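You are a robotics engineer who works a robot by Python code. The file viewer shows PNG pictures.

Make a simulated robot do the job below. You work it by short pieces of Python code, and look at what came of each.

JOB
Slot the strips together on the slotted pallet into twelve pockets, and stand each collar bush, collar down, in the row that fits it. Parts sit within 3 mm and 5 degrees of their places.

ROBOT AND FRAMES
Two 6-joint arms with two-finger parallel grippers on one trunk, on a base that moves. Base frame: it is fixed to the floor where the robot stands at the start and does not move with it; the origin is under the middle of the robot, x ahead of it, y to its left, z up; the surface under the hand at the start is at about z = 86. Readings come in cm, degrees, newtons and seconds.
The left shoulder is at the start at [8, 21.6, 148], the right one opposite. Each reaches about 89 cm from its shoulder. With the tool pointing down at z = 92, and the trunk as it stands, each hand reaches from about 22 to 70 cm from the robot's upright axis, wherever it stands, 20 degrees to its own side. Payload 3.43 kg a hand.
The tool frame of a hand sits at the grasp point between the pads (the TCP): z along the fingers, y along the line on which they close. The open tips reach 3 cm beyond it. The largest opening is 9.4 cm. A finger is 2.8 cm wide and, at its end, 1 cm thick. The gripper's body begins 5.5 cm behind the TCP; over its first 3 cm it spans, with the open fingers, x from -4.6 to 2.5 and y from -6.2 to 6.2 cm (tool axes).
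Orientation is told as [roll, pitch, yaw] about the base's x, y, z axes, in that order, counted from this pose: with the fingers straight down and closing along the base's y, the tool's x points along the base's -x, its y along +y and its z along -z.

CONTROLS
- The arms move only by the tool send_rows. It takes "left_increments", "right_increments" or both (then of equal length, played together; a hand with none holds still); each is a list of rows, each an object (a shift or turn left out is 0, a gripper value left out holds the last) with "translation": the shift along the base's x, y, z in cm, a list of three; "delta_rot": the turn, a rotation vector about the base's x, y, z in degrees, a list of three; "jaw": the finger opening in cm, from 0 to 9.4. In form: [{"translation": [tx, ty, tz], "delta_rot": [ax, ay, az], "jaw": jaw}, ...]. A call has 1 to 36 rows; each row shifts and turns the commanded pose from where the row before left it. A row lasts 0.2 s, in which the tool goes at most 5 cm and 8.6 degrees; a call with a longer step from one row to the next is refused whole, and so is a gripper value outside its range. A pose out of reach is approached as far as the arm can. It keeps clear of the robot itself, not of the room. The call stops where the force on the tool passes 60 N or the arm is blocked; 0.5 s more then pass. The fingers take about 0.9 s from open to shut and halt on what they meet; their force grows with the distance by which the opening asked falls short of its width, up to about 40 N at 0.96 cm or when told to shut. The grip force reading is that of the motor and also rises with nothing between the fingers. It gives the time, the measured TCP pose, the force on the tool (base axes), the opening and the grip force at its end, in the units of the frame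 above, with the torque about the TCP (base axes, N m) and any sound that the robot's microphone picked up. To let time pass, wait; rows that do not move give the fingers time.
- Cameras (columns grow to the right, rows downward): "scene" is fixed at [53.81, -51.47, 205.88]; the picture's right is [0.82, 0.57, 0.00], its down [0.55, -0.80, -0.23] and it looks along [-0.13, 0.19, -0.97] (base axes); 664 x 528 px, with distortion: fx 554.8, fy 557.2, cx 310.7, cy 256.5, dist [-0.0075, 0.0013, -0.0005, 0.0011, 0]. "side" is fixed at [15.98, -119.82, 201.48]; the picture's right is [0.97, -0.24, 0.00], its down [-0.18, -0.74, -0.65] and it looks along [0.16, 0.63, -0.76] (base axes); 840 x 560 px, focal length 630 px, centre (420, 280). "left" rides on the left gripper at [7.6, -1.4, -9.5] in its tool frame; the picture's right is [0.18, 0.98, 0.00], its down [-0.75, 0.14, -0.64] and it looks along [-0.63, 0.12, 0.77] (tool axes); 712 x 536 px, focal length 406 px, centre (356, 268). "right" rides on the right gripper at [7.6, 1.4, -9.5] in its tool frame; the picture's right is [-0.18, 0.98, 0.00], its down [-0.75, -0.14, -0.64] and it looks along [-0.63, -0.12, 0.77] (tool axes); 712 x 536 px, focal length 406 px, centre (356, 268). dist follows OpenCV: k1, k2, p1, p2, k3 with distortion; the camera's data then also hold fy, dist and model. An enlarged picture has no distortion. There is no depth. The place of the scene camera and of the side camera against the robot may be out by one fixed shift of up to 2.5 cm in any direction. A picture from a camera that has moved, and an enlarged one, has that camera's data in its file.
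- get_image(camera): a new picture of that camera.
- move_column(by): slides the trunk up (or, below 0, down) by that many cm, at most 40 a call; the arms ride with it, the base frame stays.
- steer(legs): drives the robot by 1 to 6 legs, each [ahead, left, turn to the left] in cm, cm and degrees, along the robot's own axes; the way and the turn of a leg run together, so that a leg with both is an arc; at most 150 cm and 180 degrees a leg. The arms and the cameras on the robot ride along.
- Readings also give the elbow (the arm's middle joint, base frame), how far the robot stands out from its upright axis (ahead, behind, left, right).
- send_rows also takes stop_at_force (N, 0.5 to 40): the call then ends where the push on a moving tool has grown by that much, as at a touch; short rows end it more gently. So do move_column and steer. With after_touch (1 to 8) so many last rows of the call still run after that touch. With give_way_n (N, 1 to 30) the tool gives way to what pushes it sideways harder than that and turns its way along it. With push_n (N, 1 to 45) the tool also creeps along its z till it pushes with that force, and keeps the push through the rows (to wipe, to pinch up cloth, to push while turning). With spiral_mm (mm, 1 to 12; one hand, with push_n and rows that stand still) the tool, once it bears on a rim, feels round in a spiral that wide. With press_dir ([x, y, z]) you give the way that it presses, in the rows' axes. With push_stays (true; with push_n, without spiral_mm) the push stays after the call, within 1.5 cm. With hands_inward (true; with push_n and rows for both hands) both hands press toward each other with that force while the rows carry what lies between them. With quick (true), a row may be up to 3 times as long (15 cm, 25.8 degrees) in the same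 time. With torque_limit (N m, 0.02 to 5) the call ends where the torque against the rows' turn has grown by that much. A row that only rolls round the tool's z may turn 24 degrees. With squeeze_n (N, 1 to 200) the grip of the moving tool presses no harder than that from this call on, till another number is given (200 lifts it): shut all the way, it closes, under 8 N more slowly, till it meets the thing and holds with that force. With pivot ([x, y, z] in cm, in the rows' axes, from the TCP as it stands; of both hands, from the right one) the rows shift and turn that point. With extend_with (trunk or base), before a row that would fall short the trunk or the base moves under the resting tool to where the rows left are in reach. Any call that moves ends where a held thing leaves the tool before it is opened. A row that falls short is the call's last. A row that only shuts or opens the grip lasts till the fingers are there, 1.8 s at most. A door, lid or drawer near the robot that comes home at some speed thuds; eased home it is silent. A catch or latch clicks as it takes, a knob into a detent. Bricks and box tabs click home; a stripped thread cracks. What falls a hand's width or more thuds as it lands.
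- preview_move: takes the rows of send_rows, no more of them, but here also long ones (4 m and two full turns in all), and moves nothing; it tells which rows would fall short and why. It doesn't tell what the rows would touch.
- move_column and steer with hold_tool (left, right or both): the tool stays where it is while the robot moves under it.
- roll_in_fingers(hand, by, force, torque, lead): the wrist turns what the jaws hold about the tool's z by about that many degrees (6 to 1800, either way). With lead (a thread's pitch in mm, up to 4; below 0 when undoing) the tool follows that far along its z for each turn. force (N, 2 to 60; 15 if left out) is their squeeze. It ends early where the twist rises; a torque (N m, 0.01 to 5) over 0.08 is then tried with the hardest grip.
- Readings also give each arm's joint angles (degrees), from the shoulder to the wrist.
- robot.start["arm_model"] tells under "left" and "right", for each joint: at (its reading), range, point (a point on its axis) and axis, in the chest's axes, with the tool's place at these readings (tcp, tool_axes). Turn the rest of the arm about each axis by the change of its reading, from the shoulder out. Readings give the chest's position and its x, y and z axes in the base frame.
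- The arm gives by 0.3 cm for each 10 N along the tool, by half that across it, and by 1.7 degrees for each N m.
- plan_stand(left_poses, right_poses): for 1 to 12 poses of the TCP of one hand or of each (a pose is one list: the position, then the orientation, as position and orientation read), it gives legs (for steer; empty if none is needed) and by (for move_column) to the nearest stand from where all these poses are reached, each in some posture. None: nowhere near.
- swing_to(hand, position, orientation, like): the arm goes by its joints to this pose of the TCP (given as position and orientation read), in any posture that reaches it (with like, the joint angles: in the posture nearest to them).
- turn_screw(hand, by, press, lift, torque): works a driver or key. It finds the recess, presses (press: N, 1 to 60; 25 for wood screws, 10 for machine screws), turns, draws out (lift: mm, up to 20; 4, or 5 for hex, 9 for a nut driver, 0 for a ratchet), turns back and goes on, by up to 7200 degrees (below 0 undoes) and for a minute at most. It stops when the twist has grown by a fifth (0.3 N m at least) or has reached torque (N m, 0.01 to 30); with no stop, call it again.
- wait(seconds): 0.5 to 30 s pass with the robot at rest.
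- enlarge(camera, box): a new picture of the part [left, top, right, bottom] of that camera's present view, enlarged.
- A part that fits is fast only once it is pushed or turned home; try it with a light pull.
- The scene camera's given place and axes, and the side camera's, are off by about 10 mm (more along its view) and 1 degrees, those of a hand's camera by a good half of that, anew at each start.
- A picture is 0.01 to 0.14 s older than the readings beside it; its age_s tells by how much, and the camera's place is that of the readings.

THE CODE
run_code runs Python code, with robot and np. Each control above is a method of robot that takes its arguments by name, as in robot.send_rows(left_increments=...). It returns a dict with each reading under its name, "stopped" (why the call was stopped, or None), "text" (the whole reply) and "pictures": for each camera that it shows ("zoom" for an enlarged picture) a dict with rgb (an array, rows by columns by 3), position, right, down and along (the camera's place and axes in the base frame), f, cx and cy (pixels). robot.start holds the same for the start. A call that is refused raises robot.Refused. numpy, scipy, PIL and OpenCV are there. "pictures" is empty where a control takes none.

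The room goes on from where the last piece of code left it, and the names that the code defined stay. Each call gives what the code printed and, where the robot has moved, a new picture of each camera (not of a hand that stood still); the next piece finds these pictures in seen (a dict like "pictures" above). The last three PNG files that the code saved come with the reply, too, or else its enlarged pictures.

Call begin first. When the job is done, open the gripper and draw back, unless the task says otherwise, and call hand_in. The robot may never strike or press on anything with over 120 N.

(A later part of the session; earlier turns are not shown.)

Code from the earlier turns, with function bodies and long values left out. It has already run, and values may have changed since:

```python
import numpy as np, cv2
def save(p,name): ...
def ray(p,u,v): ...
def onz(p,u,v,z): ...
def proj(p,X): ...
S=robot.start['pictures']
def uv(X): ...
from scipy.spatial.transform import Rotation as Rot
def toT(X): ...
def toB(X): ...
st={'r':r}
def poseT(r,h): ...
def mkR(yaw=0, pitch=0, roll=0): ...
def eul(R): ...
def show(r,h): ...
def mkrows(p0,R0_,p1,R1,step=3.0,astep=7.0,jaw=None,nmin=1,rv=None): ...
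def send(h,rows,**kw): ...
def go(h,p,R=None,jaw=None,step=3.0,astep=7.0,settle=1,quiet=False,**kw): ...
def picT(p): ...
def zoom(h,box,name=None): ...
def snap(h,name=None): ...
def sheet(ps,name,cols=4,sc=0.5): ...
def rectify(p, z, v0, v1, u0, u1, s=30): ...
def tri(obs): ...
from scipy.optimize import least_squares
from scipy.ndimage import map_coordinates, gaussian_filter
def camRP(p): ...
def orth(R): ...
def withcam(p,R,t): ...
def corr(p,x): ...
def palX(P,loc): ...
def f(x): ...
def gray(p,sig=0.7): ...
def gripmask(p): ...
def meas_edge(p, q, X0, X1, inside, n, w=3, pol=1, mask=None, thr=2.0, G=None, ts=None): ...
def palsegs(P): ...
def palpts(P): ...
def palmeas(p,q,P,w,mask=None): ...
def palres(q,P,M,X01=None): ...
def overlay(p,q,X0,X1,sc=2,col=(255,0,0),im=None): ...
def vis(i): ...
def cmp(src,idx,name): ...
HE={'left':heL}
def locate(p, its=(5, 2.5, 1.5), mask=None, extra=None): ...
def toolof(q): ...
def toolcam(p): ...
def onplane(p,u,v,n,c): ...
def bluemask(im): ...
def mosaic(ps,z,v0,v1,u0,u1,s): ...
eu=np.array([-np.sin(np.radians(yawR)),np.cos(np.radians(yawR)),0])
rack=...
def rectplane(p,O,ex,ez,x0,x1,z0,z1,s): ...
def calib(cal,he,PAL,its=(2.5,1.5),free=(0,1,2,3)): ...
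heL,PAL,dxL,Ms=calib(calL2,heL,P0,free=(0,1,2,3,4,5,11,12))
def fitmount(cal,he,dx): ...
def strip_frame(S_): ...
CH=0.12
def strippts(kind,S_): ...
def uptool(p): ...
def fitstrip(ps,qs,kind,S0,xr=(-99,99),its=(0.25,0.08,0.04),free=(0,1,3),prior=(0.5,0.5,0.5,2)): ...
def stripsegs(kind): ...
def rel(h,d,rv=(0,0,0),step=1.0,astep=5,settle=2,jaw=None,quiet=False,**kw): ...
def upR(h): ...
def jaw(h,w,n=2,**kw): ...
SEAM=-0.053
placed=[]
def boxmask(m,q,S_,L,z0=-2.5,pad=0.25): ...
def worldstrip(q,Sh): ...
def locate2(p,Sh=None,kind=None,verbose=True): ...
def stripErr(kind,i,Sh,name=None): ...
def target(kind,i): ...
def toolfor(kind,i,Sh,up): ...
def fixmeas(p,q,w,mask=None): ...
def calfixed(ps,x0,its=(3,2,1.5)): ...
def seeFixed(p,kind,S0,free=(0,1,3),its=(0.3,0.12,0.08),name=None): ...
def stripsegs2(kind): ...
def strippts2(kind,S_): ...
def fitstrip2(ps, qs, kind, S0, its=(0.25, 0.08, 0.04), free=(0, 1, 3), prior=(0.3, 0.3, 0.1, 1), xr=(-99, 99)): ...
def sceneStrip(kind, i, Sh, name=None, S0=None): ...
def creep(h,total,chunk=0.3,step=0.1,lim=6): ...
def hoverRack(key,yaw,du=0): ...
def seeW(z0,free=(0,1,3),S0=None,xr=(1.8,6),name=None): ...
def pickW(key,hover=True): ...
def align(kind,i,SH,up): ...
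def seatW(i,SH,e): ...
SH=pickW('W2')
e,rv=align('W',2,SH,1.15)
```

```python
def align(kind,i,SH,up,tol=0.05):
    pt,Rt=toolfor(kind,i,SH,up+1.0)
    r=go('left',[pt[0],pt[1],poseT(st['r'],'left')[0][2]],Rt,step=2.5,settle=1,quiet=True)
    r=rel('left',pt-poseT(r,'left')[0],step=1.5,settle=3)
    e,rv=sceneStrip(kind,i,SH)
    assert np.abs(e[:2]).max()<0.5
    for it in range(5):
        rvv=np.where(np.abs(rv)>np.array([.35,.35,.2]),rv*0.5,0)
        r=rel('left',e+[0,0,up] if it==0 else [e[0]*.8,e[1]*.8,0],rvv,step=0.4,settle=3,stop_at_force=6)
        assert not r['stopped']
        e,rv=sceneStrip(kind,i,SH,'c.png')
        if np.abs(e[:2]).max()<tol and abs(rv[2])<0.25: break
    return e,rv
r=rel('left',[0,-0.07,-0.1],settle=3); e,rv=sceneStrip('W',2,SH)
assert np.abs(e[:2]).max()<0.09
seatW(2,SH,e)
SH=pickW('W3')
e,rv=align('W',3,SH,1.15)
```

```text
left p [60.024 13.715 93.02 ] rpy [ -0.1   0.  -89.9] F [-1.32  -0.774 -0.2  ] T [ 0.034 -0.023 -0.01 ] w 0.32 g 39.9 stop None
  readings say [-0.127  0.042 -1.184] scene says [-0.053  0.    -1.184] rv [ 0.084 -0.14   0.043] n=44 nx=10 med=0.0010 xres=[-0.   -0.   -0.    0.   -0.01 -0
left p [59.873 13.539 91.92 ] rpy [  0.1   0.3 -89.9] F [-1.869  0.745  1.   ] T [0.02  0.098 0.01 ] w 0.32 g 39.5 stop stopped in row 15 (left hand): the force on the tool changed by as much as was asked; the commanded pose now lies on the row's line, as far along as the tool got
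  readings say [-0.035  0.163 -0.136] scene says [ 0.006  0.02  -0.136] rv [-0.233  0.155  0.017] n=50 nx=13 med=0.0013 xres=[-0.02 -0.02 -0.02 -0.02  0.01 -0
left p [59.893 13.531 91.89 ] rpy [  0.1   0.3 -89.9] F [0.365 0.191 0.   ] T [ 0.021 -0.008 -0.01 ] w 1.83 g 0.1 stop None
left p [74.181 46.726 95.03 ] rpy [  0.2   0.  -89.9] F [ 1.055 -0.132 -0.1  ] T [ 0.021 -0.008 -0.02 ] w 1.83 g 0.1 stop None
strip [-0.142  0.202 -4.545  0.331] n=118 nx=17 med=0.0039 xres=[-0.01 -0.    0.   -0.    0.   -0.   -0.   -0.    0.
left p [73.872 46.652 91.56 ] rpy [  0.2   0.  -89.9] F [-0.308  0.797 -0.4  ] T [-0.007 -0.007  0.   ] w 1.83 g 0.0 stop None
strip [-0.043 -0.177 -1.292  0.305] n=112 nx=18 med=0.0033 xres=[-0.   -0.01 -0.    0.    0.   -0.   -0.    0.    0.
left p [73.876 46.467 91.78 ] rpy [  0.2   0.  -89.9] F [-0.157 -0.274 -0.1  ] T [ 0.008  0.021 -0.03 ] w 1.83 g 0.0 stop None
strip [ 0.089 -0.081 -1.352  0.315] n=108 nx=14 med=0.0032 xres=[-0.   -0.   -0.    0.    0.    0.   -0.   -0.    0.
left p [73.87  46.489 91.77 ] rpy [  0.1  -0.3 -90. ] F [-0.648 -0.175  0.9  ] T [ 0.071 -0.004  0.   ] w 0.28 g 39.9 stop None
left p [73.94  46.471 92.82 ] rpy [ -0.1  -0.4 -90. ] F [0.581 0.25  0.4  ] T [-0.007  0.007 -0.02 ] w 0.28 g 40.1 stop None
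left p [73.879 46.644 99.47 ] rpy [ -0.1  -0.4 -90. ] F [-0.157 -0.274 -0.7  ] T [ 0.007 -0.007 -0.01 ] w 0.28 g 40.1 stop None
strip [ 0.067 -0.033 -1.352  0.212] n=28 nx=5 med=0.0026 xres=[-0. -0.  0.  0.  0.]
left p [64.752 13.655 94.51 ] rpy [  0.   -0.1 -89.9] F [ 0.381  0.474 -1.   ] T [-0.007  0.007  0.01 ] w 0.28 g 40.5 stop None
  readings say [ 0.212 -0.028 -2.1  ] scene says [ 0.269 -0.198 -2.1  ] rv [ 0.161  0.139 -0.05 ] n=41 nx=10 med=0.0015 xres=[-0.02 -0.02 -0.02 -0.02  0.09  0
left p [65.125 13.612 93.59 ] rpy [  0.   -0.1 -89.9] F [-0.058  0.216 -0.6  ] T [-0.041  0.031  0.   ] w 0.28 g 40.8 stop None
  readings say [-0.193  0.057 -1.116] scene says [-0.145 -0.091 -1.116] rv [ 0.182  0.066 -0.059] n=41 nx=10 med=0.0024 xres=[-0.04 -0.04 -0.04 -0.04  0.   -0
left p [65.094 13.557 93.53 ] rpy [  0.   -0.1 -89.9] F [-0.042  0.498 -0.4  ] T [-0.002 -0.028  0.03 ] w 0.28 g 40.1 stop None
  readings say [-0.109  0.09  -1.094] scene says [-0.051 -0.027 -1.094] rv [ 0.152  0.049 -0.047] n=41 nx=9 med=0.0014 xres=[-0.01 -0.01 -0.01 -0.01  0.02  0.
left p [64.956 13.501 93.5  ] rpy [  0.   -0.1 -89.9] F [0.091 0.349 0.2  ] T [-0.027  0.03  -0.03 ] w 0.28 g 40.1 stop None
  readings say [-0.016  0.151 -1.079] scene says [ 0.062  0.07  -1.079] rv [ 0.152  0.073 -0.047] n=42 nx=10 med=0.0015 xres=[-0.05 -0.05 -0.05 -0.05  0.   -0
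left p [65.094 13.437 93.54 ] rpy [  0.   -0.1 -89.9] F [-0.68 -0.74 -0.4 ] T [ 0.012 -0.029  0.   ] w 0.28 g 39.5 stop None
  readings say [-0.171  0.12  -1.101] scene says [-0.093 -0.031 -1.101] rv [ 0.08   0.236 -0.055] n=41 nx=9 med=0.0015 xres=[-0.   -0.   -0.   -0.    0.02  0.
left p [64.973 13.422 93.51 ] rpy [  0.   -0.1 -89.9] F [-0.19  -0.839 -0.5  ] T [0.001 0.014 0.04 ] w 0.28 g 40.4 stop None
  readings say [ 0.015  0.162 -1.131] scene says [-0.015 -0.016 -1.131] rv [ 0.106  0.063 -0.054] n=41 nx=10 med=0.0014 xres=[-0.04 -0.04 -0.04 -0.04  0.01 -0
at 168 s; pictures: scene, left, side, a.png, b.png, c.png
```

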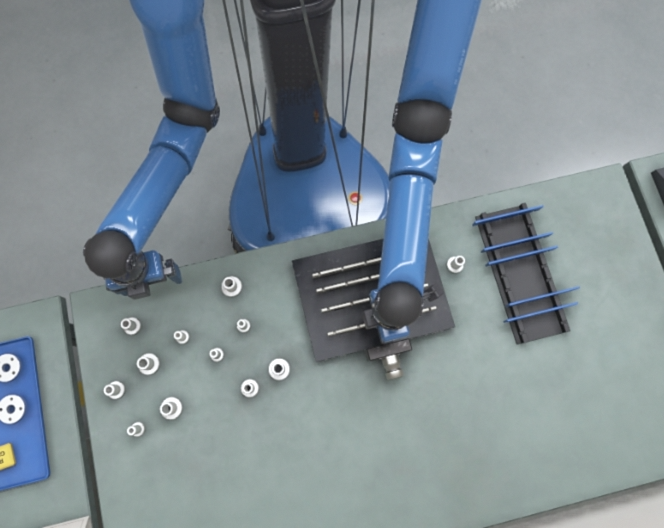

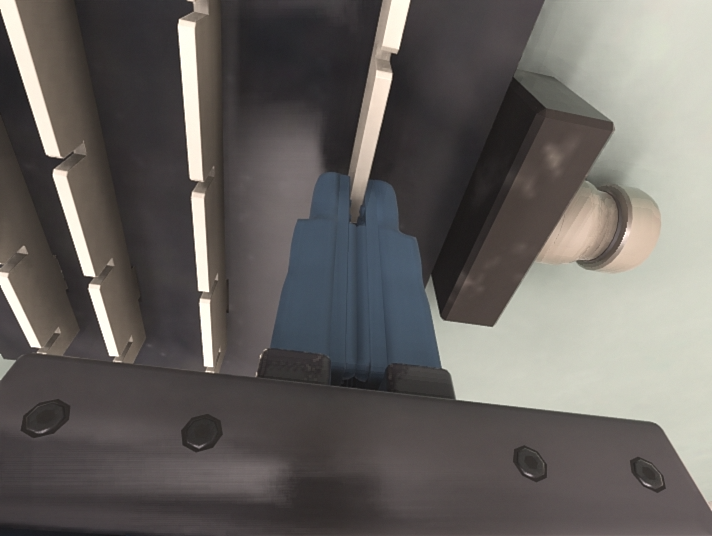

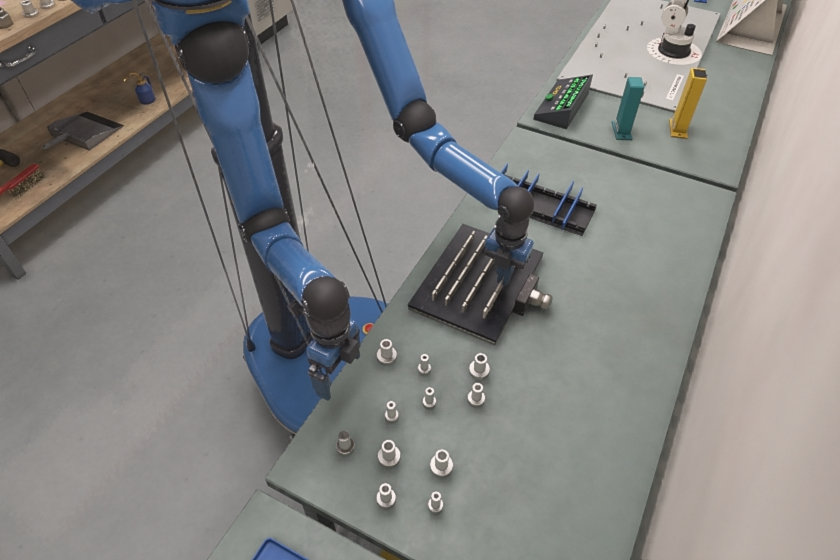

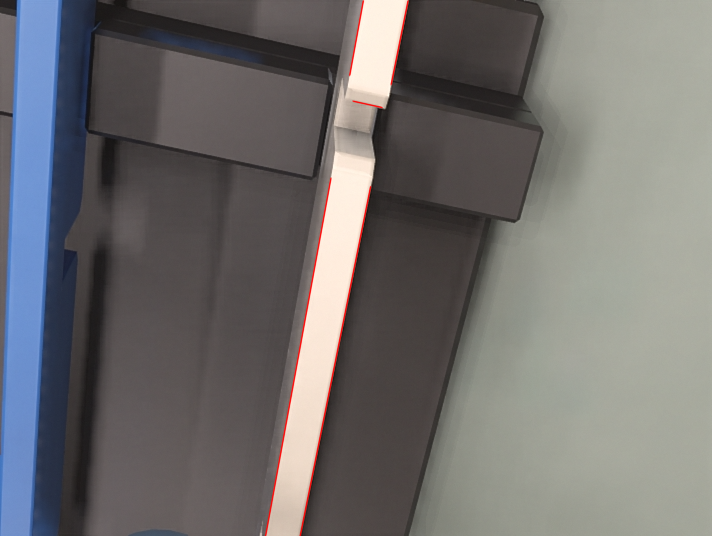

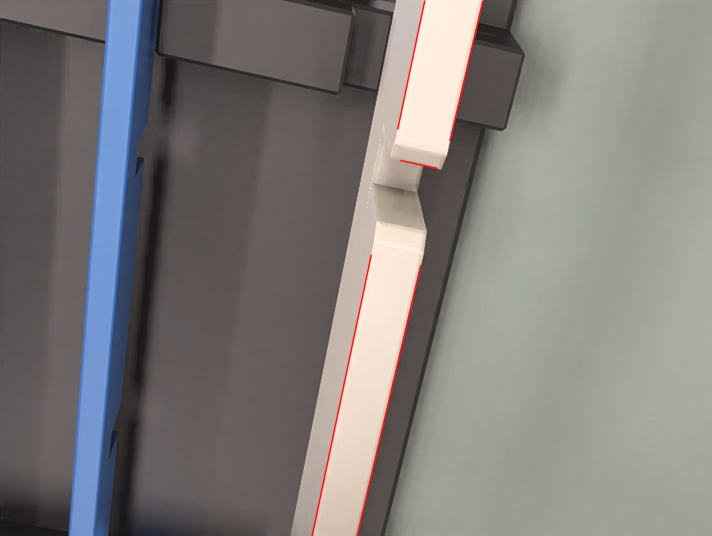

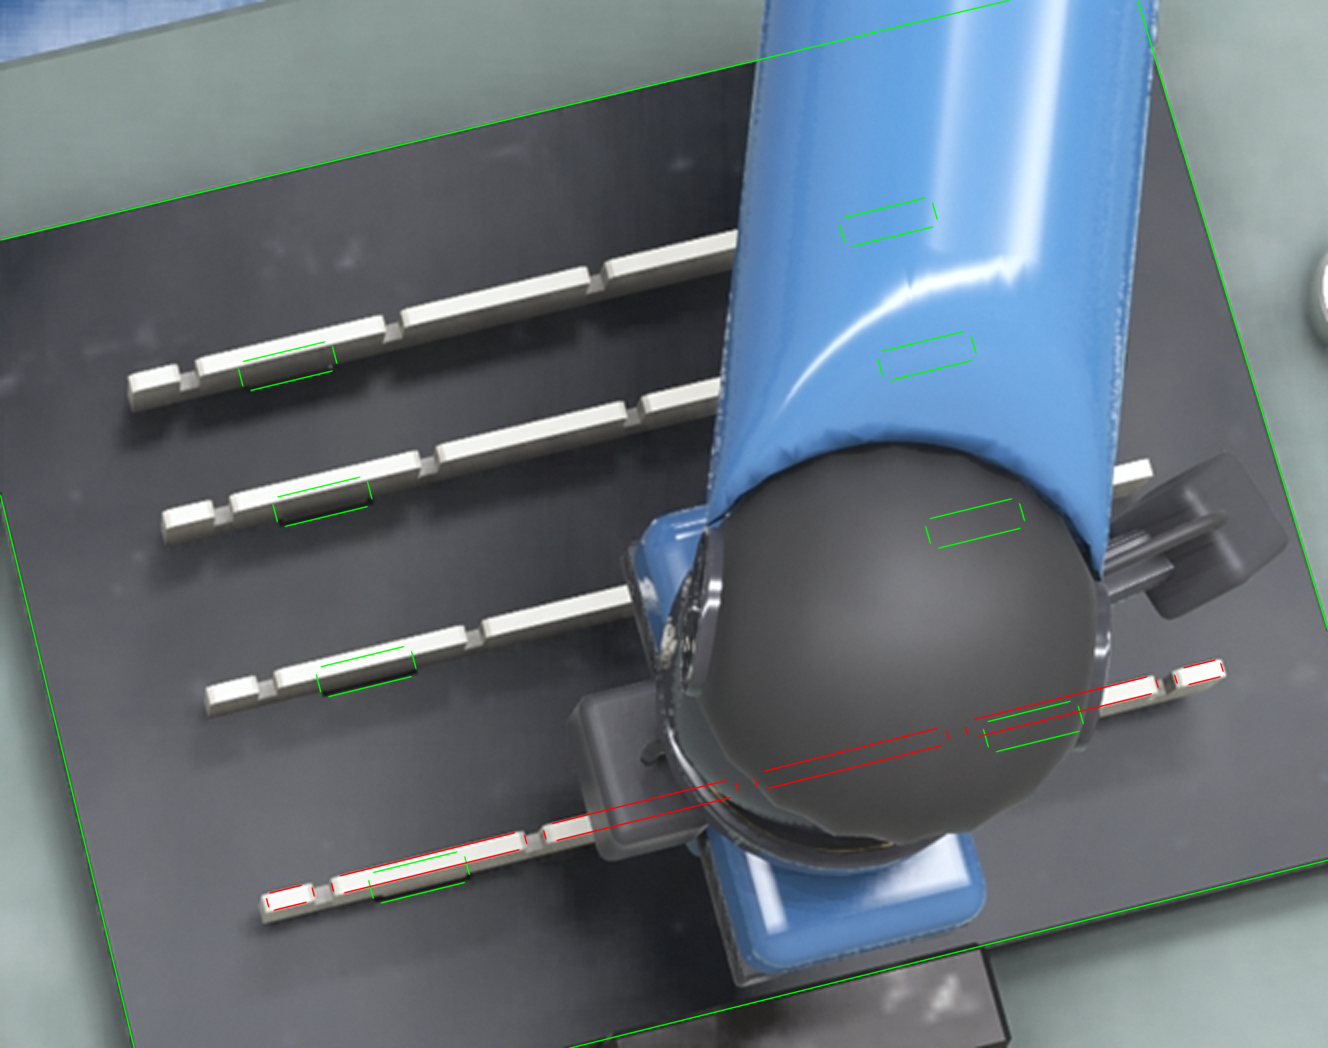

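```python
seatW(3,SH,e)
r=hoverRack('B0',-90,du=0.8)
zs=zoom('scene',[298,232,448,350])
for i in range(4):
    T,yaw=target('W',i); Sw,info=seeFixed(zs,'W',[*T,yaw]); print(i,Sw-np.r_[T,yaw],info[:40])
zz=zoom('side',[415,225,535,325],'b.png')
```

```text
left p [64.97  13.501 92.56 ] rpy [ -0.1  -0.2 -89.8] F [-0.881  0.688  1.9  ] T [-0.183  0.025 -0.08 ] w 0.28 g 39.9 stop stopped in row 15 (left hand): the force on the tool changed by as much as was asked; the commanded pose now lies on the row's line, as far along as the tool got
  readings say [-0.026  0.112 -0.164] scene says [ 0.063  0.006 -0.164] rv [ 0.224  0.061 -0.047] n=41 nx=9 med=0.0014 xres=[-0.01 -0.01 -0.01 -0.01  0.03  0.
left p [64.856 13.372 92.62 ] rpy [  0.2   0.3 -89.7] F [-0.232 -0.341  0.1  ] T [-0.021  0.008  0.01 ] w 1.81 g 0.0 stop None
left p [49.32 47.21 95.  ] rpy [ -0.1   0.1 -89.7] F [0.075 0.067 0.9  ] T [0.022 0.006 0.03 ] w 1.81 g 0.0 stop None
0 [-0.012 -0.005  0.    -0.026] n=93 nx=19 med=0.0012 xres=[-0.03 -0.03 
1 [-0.071 -0.008  0.    -0.046] n=93 nx=19 med=0.0013 xres=[-0.04 -0.04 
2 [-0.027 -0.009  0.    -0.016] n=93 nx=19 med=0.0012 xres=[-0.05 -0.05 
3 [-0.082  0.136  0.     0.063] n=82 nx=8 med=0.0011 xres=[ 0.09  0.09
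at 178 s; pictures: scene, left, side, b.png
```

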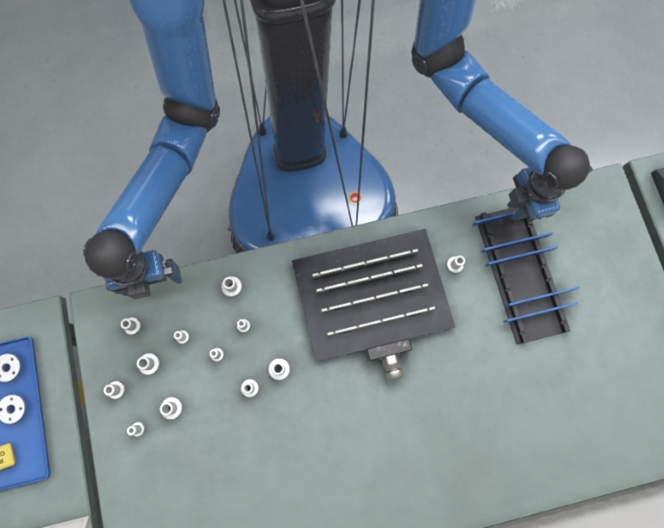

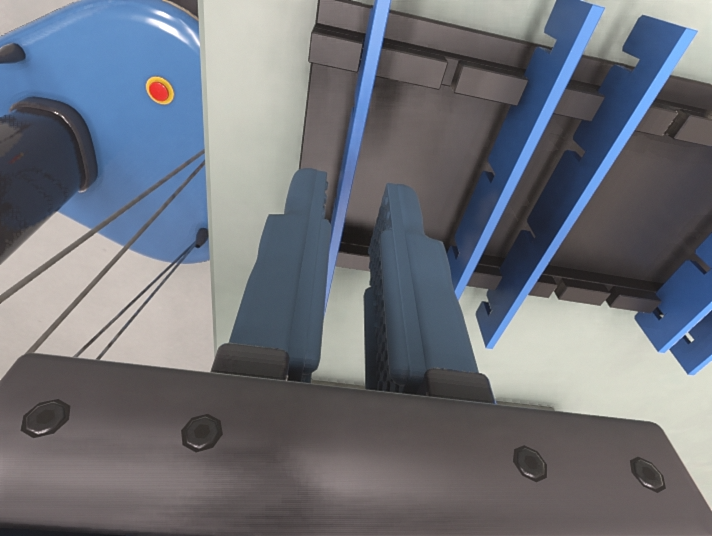

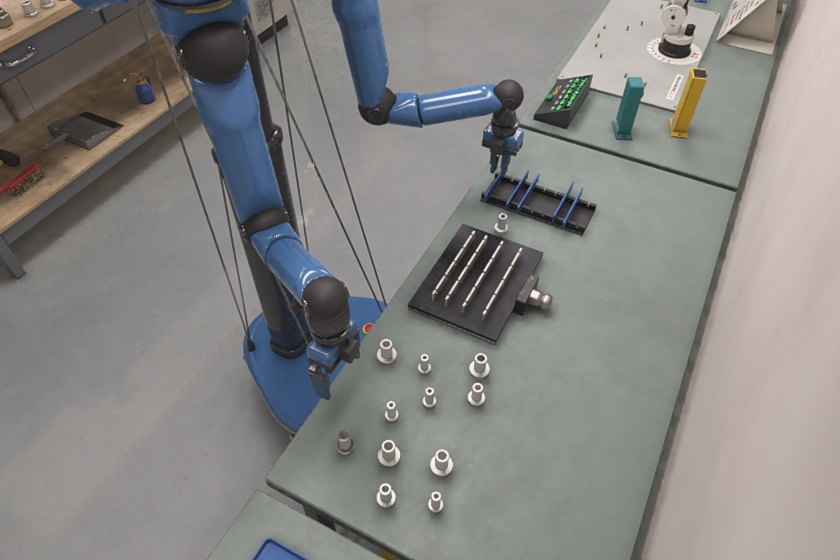

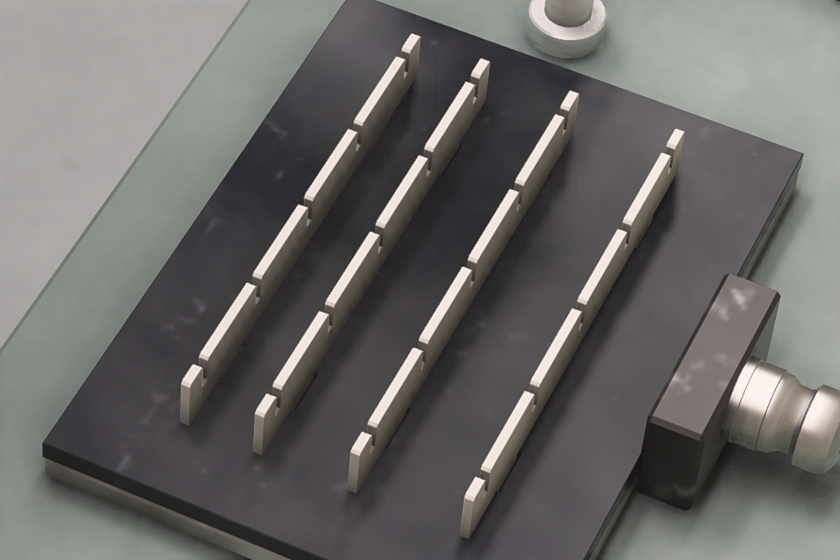

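```python
pts=[((43,443),[-PAL[4],-PAL[5],0]),((803,154),[PAL[4],PAL[5],0]),((185,424),[-6.1-.05,-11.3,0]),((259,454),[-2.7,-11.3,0]),((354,492),[1.5,-11.3,0]),((414,34),[-6.5,11.3,2.5]),((482,59),[-3.1,11.3,2.5]),((571,91),[1.1,11.3,2.5])]
s=least_squares(lambda x:np.r_[(proj(corr(zz,x),palX(PAL,[l for _,l in pts]))-np.array([u for u,_ in pts])-0.5).ravel(),x[:3],x[3:]/1.5],np.zeros(6)); print(s.x,s.fun[:16])
zside=zoom('side',[400,215,560,350])
def calside(ps,x0):
    x=x0.copy(); X01=palpts(PAL)[:2]
    for w in (4,2.5,2):
        Ms=[fixmeas(p,corr(p,x),w) for p in ps]; Ms=[M[M[:,0]<4] for M in Ms]
        SM=[]
        for p in ps:
            q=corr(p,x)
            for i in range(3):
                T,yaw=target('W',i); X0,X1,IN,sg=strippts2('W',[*T,yaw]); L=[]
                for j,s_ in enumerate(sg):
                    if (q['position']-X0[j])@IN[j]<0 or (s_[4]=='x' and abs(s_[0][0])<11): continue
                    L+=[(j,t,*px,*nn,0.3 if s_[4]=='l' else 1) for t,px,nn,g in meas_edge(p,q,X0[j],X1[j],IN[j],min(s_[3],6),w,-1,None,15)]
                SM.append((p,np.array(L),(X0,X1)))
        def f(x):
            res=np.concatenate([palres(corr(p,x),PAL,M,X01) for p,M in zip(ps,Ms)]+[palres(corr(p,x),None,M,XX) for p,M,XX in SM])/0.4
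            return np.r_[np.sign(res)*np.sqrt(2*np.log1p(res**2/2)),x[:3]/1.0,x[3:]/1.5,0.5*(proj(corr(zz,x),palX(PAL,[l for _,l in pts]))-np.array([u for u,_ in pts])-0.5).ravel()]
        s=least_squares(f,x,x_scale=[1,1,1,2,2,2]); x=s.x
    print(x,np.sqrt(np.diag(np.linalg.inv(s.jac.T@s.jac))))
    return x
HE['side']=calside([zz,zside],s.x)
def outline(kind,S_,sy):
    O,R=strip_frame(S_); L=11.3 if kind=='W' else 7.6
    P=[([-L,sy*.2,0],[L,sy*.2,0]),([-L,sy*.2,-2.5],[L,sy*.2,-2.5]),([-L,sy*.2,0],[-L,sy*.2,-2.5]),([L,sy*.2,0],[L,sy*.2,-2.5]),([-L,-.2,0],[-L,.2,0]),([L,-.2,0],[L,.2,0])]
    return np.array([a for a,b in P])@R.T+O,np.array([b for a,b in P])@R.T+O
q=corr(zz,HE['side']); im=overlay(zz,q,*palpts(PAL)[:2],col=(0,255,0))
for i in range(4):
    T,yaw=target('W',i); im=overlay(zz,q,*outline('W',[*T,yaw],-1),im=im)
save(im,'a.png')
q=corr(zs,HE['scene']); im=None
for i in range(4):
    T,yaw=target('W',i); im=overlay(zs,q,*strippts2('W',[*T,yaw])[:2],im=im)
save(im,'b.png')
```

```text
[-0.245 -0.649 -0.438  1.743 -0.557 -1.629] [-1.266 -1.06   0.732 -0.329  1.136 -0.363  1.8    0.479 -0.821  0.64  -1.322 -0.26   0.552  0.373 -0.833  0.515]
[ 0.542  0.153 -0.313 -0.397  1.606 -1.324] [0.064 0.06  0.026 0.165 0.174 0.126]
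at 178 s; pictures: a.png, b.png
```

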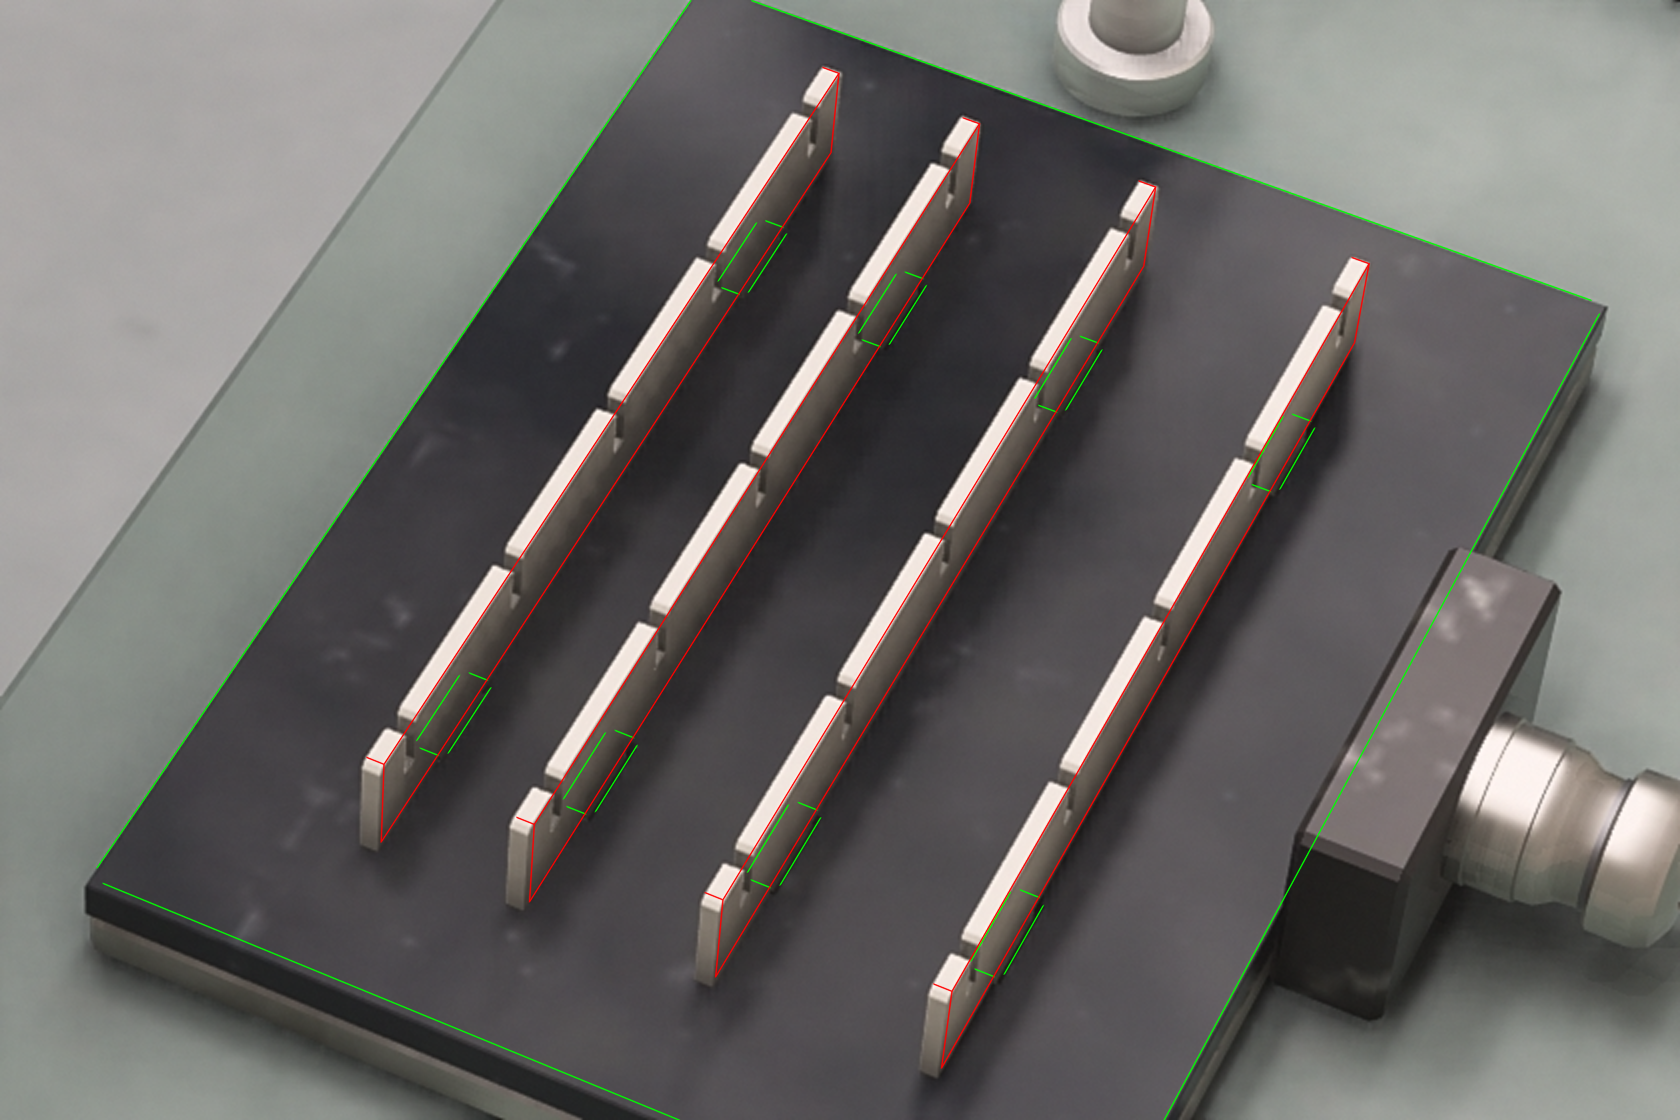

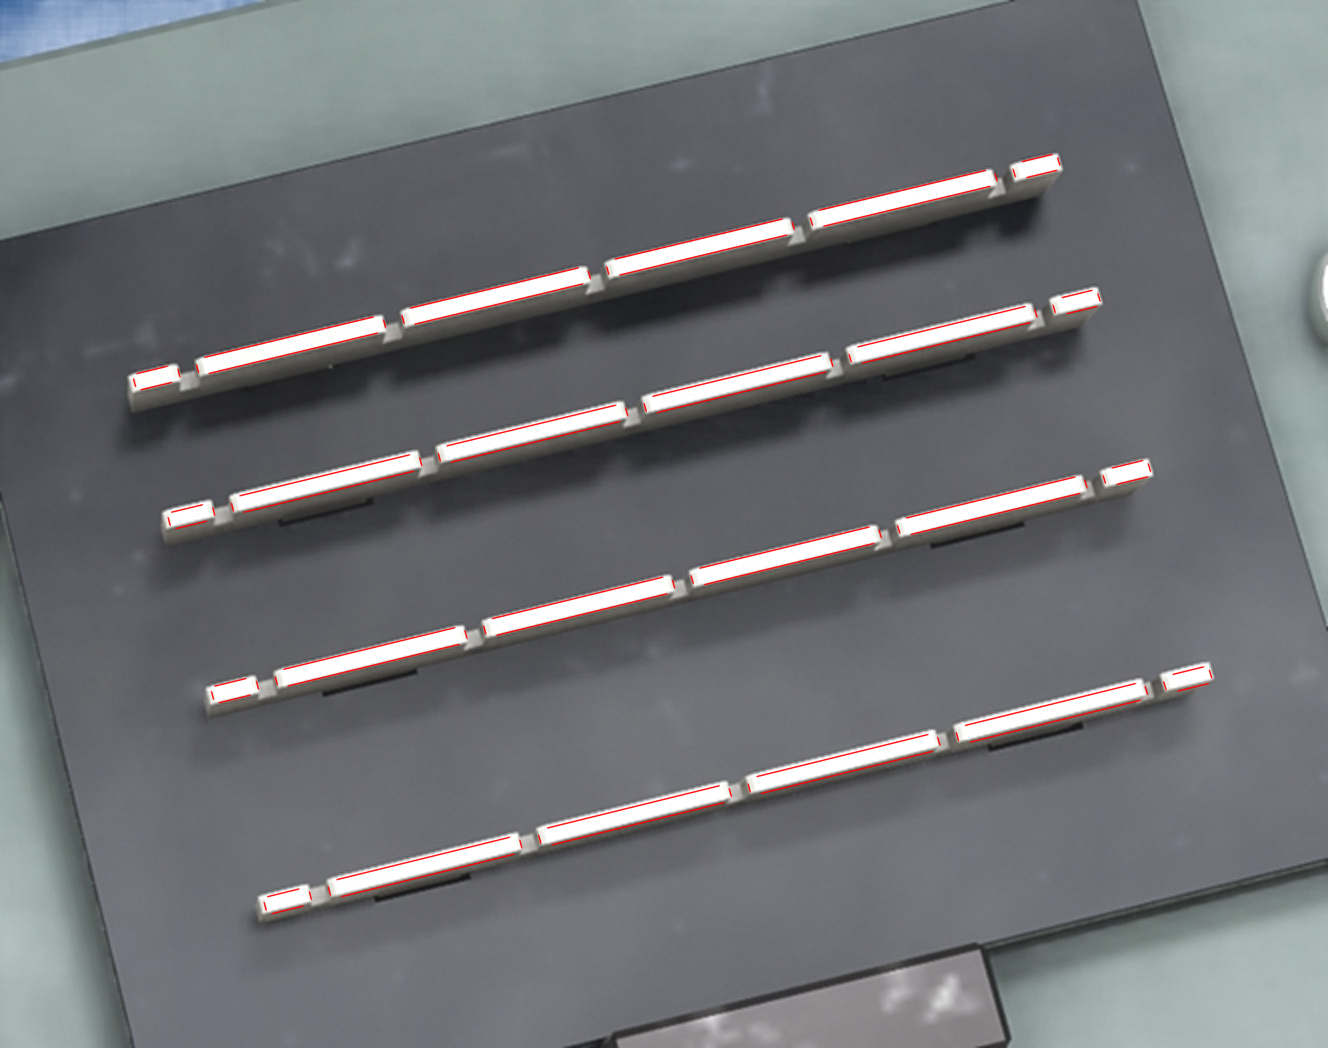

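```python
rack.update({'B0':(49.17,46.58),'B1':(55.36,46.56),'B2':(58.46,46.54),'B3':(67.81,48.03),'B4':(70.89,46.6)})
def seeB(z0,x0,name=None,S0=None):
    p=snap('left'); z=zoom('left',[260,0,480,170]); q=uptool(z)
    if S0 is None: S0=[x0,-0.04,z0,0.3]
    S_,info=fitstrip([z],[q],'B',np.array(S0,float),xr=(1.8-x0,6-x0),its=(0.4,0.15,0.05,0.04),free=(1,3))
    print('strip',S_,info[:80])
    if name: save(overlay(z,q,*strippts('B',S_)[:2],sc=1),name)
    return S_,p,z
def pickB(key,yaw,hover=True):
    sgn=1 if yaw<0 else -1     # camera side along u
    r=hoverRack(key,yaw,du=0.8*sgn) if hover else st['r']
    p=snap('left'); pt=(poseT(r,'left')[0]+toolof(corr(p,HE['left']))[0])/2
    h=90.45-pt[2]; x0=(rack[key][1]-pt[1])*sgn
    S2,p,z=seeB(h,x0,name='a.png')
    assert abs(S2[1])<0.5 and abs(S2[3])<1.5
    d=upR('left')@np.array([x0+0.8,S2[1]+0.04,h+0.85])
    r=rel('left',d,(0,0,S2[3]-0.3),step=0.5,stop_at_force=8)
    assert not r['stopped']
    for it in range(3):
        p=snap('left'); pt=(poseT(r,'left')[0]+toolof(corr(p,HE['left']))[0])/2
        h=90.45-pt[2]; x0=(rack[key][1]-pt[1])*sgn
        S3,p,z=seeB(h,x0)
        if abs(S3[1]+0.04)<0.06: break
        r=rel('left',upR('left')@np.array([0,(S3[1]+0.04)*.8,0]),settle=3)
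    assert abs(S3[1]+0.04)<0.1
    r=jaw('left',0,3)
    r=rel('left',[0,0,1.2],step=0.3,stop_at_force=12)
    assert not r['stopped']
    r=rel('left',[0,0,6.0],step=1.5)
    S5,p,z=seeB(h,x0,name='b.png')
    return S5
SH=pickB('B0',-90,False)
```

```text
strip [-0.607  0.088 -4.574  0.086] n=32 nx=0 med=0.0006 xres=[]
left p [49.095 47.358 91.47 ] rpy [ -0.1   0.1 -89.7] F [ 0.424 -0.024 -0.1  ] T [ 0.004 -0.05  -0.01 ] w 1.81 g 0.0 stop None
strip [-0.774 -0.075 -1.056  0.092] n=28 nx=0 med=0.0007 xres=[]
left p [49.101 47.351 91.5  ] rpy [  0.    0.  -89.9] F [-0.242  0.722  0.5  ] T [0.023 0.034 0.01 ] w 0.32 g 40.5 stop None
left p [49.138 47.37  92.64 ] rpy [  0.    0.  -89.9] F [-0.291 -0.125 -0.2  ] T [0.016 0.027 0.03 ] w 0.32 g 39.8 stop None
left p [49.156 47.319 98.7  ] rpy [  0.    0.  -89.9] F [ 0.24   0.482 -0.1  ] T [ 0.02  -0.022 -0.05 ] w 0.32 g 39.6 stop None
strip [-0.774  0.02  -1.056 -0.229] n=18 nx=0 med=0.0060 xres=[]
at 184 s; pictures: scene, left, side, a.png, b.png
```

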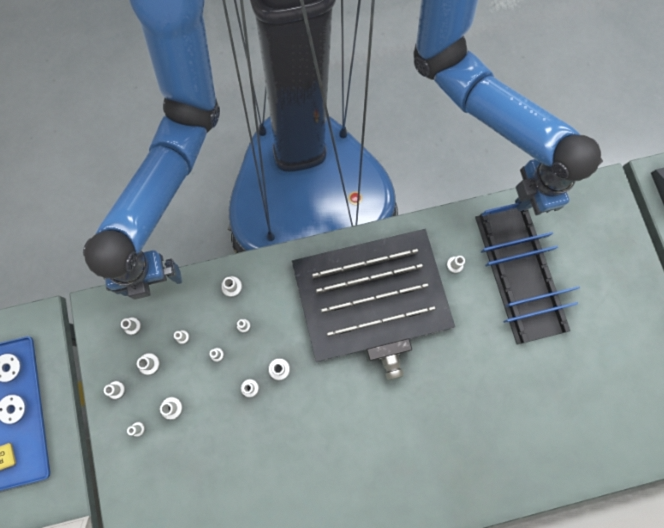

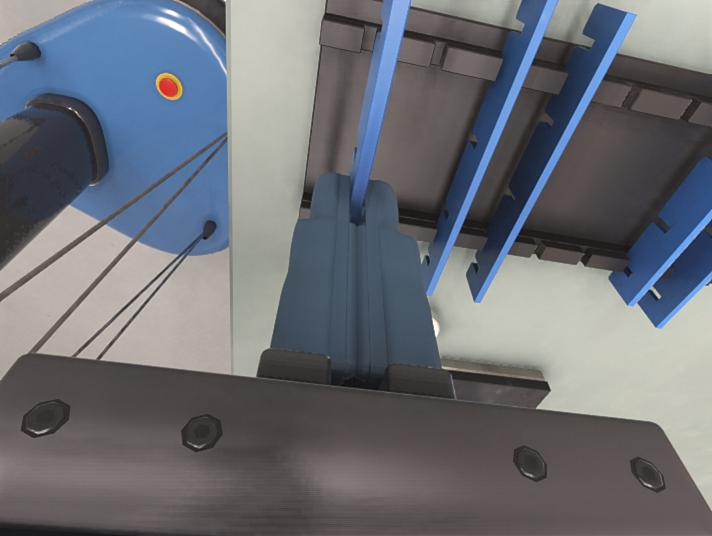

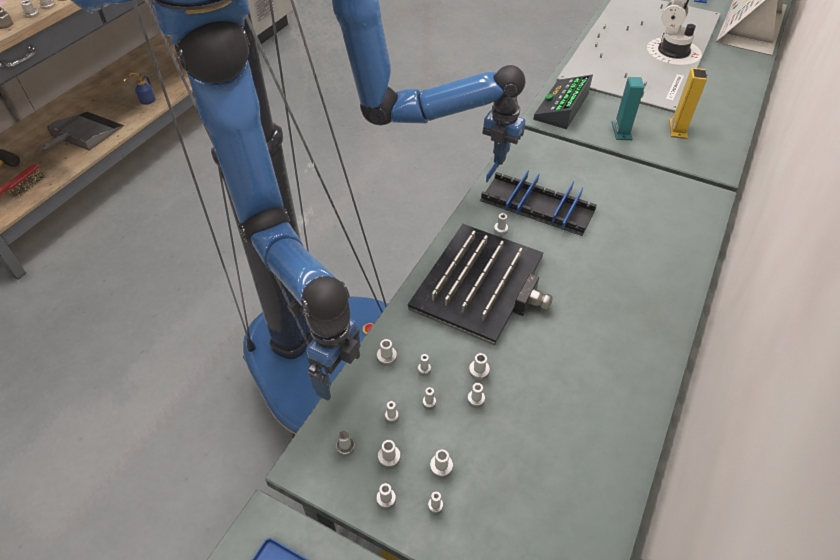

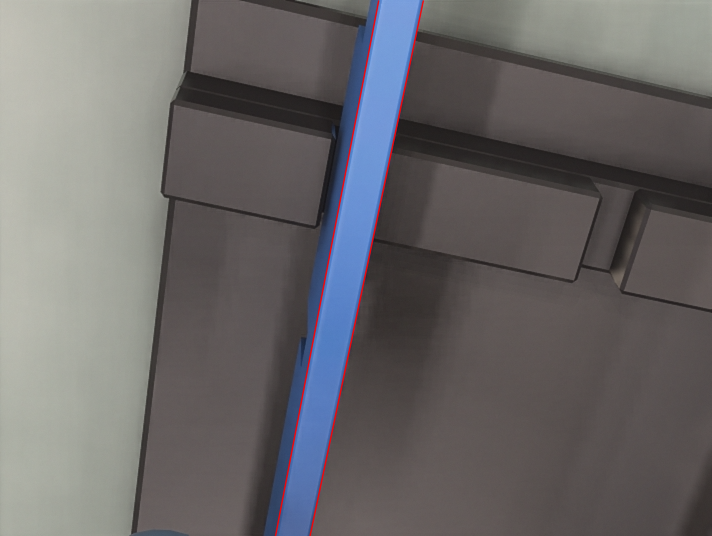

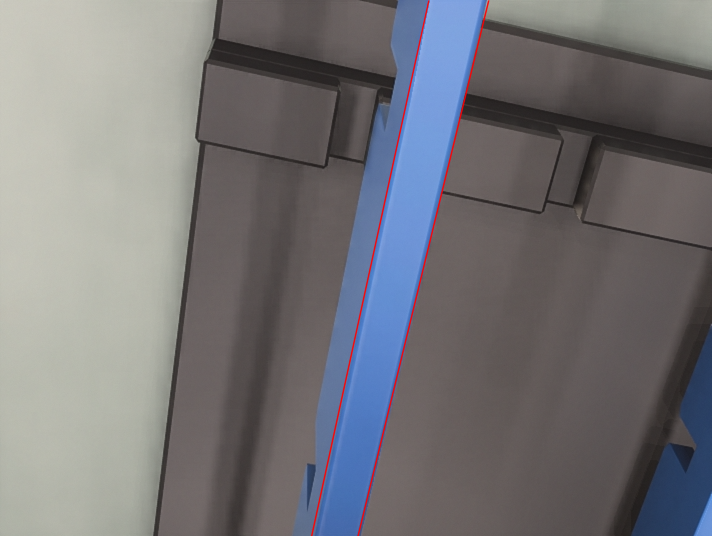

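```python
def bluesil(S_,cam):
    O,R=strip_frame(S_); c=(cam-O)@R; sg=[]
    for sy in(-1,1):
        z=0 if c[1]*sy<0.2 else -2.5
        spans=[(-7.5,7.5)] if z==0 else [(-7.5,-6.8),(-5.8,-1.8),(-0.8,2.4),(3.4,5.8),(6.8,7.5)]
        for a,b in spans: sg.append(([a,sy*.2,z],[b,sy*.2,z],[0,-sy,0],max(2,int((b-a)*5)),'l'))
    for sx in(-1,1):
        z=0 if c[0]*sx<7.7 else -2.4
        sg.append(([sx*7.7,-.1,z],[sx*7.7,.1,z],[-sx,0,0],5,'x'))
    return np.array([s[0] for s in sg])@R.T+O,np.array([s[1] for s in sg])@R.T+O,np.array([s[2] for s in sg])@R.T,sg
def fitblue(p,S0,xr=(-99,99),its=(0.35,0.15,0.1),free=(0,1,3),prior=(0.3,0.3,0.1,0.15),name=None):
    q=corr(p,HE[p['cam']]); S0=np.array(S0,float); S_=S0.copy(); free=list(free)
    im=p['rgb'].astype(float); G=gaussian_filter(np.clip(im[...,2]-im[...,0],0,70),0.6)
    for wi,wc in enumerate(its):
        X0,X1,IN,sg=bluesil(S_,q['position']); L=[]; sc=np.linalg.norm(S_[:3]-q['position'])/q['f']
        for j,s_ in enumerate(sg):
            ts=[t for t in (np.arange(s_[3])+.5)/s_[3] if xr[0]<s_[0][0]+t*(s_[1][0]-s_[0][0])<xr[1]]
            L+=[(j,t,*px,*nn,sc/0.015) for t,px,nn,g in meas_edge(p,q,X0[j],X1[j],IN[j],0,max(2,wc/sc),-1,None,8,G,ts)]
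        M=np.array(L)
        def f(x):
            T=S_.copy(); T[free]=x; res=palres(q,None,M,bluesil(T,q['position'])[:2])
            if wi==0: res=res/4
            return np.r_[np.sign(res)*np.sqrt(2*np.log1p(res**2/2)),((T-S0)/prior)[free]]
        S_[free]=least_squares(f,S_[free]).x
    res=palres(q,None,M,bluesil(S_,q['position'])[:2])*0.015; isx=np.array([sg[int(j)][4]=='x' for j in M[:,0]])
    if name: save(overlay(p,q,*bluesil(S_,q['position'])[:2]),name)
    return S_,'n=%d nx=%d med=%.3f xres=%s'%(len(res),isx.sum(),np.median(np.abs(res)),np.round(res[isx],2))
def sceneBlue(i,Sh,name=None,xr=(-99,-5.6)):
    p=snap('left'); q=corr(p,HE['left']); O1,R1=worldstrip(q,Sh)
    pt,Rt=p['tcp']; Ru=Rt@np.diag([1.,-1,-1]); O2=pt+Ru@Sh[:3]; O=(O1+O2)/2; R2=Ru@strip_frame(Sh)[1]
    R1=Rot.from_matrix([R1,R2]).mean().as_matrix()
    T,yaw=target('B',i)
    c=proj(corr(picT(S['scene']),HE['scene']),T)[0]
    zs=zoom('scene',[c[0]-70,c[1]-55,c[0]+70,c[1]+55])
    yw=np.degrees(np.arctan2(R1[1,0],R1[0,0])); yw=yaw+((yw-yaw+180)%360-180)
    Sw,info=fitblue(zs,[*O,yw],xr=xr,name=name)
    rv=Rot.from_matrix(Rot.from_euler('z',yaw,degrees=True).as_matrix()@R1.T).as_rotvec(degrees=True); rv[2]=yaw-Sw[3]
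    print('  readings say',T-O,'scene says',T-Sw[:3],'rv',rv,info[:70])
    return T-Sw[:3],rv
SH[1]=-0.035; SH[3]=0.3
pt,Rt=toolfor('B',2,SH,3.8); print(pt,eul(Rt))
r=go('left',[pt[0],pt[1],98.7],Rt,step=2.5,settle=1)
r=rel('left',pt-poseT(r,'left')[0],step=1.5,settle=3)
e,rv=sceneBlue(2,SH,'a.png')
z=zoom('left',[260,0,480,170],'b.png')
zz=zoom('side',[415,225,535,325],'c.png')
```

```text
[57.913 13.636 95.919] [0.   0.   0.11]
left p [57.809 13.736 98.49 ] rpy [-0.1 -0.1  0. ] F [-0.599  0.672  0.1  ] T [-0.029 -0.012 -0.01 ] w 0.32 g 40.2 stop None
left p [57.875 13.527 96.07 ] rpy [-0.1 -0.1 -0.1] F [ 0.125 -0.291 -0.4  ] T [ 0.029  0.012 -0.01 ] w 0.32 g 39.9 stop None
  readings say [-0.062  0.056 -3.909] scene says [-0.087  0.01  -3.909] rv [0.082 0.15  0.189] n=18 nx=5 med=0.008 xres=[ 0.  0. -0. -0.  0.]
at 189 s; pictures: scene, left, side, a.png, b.png, c.png
```

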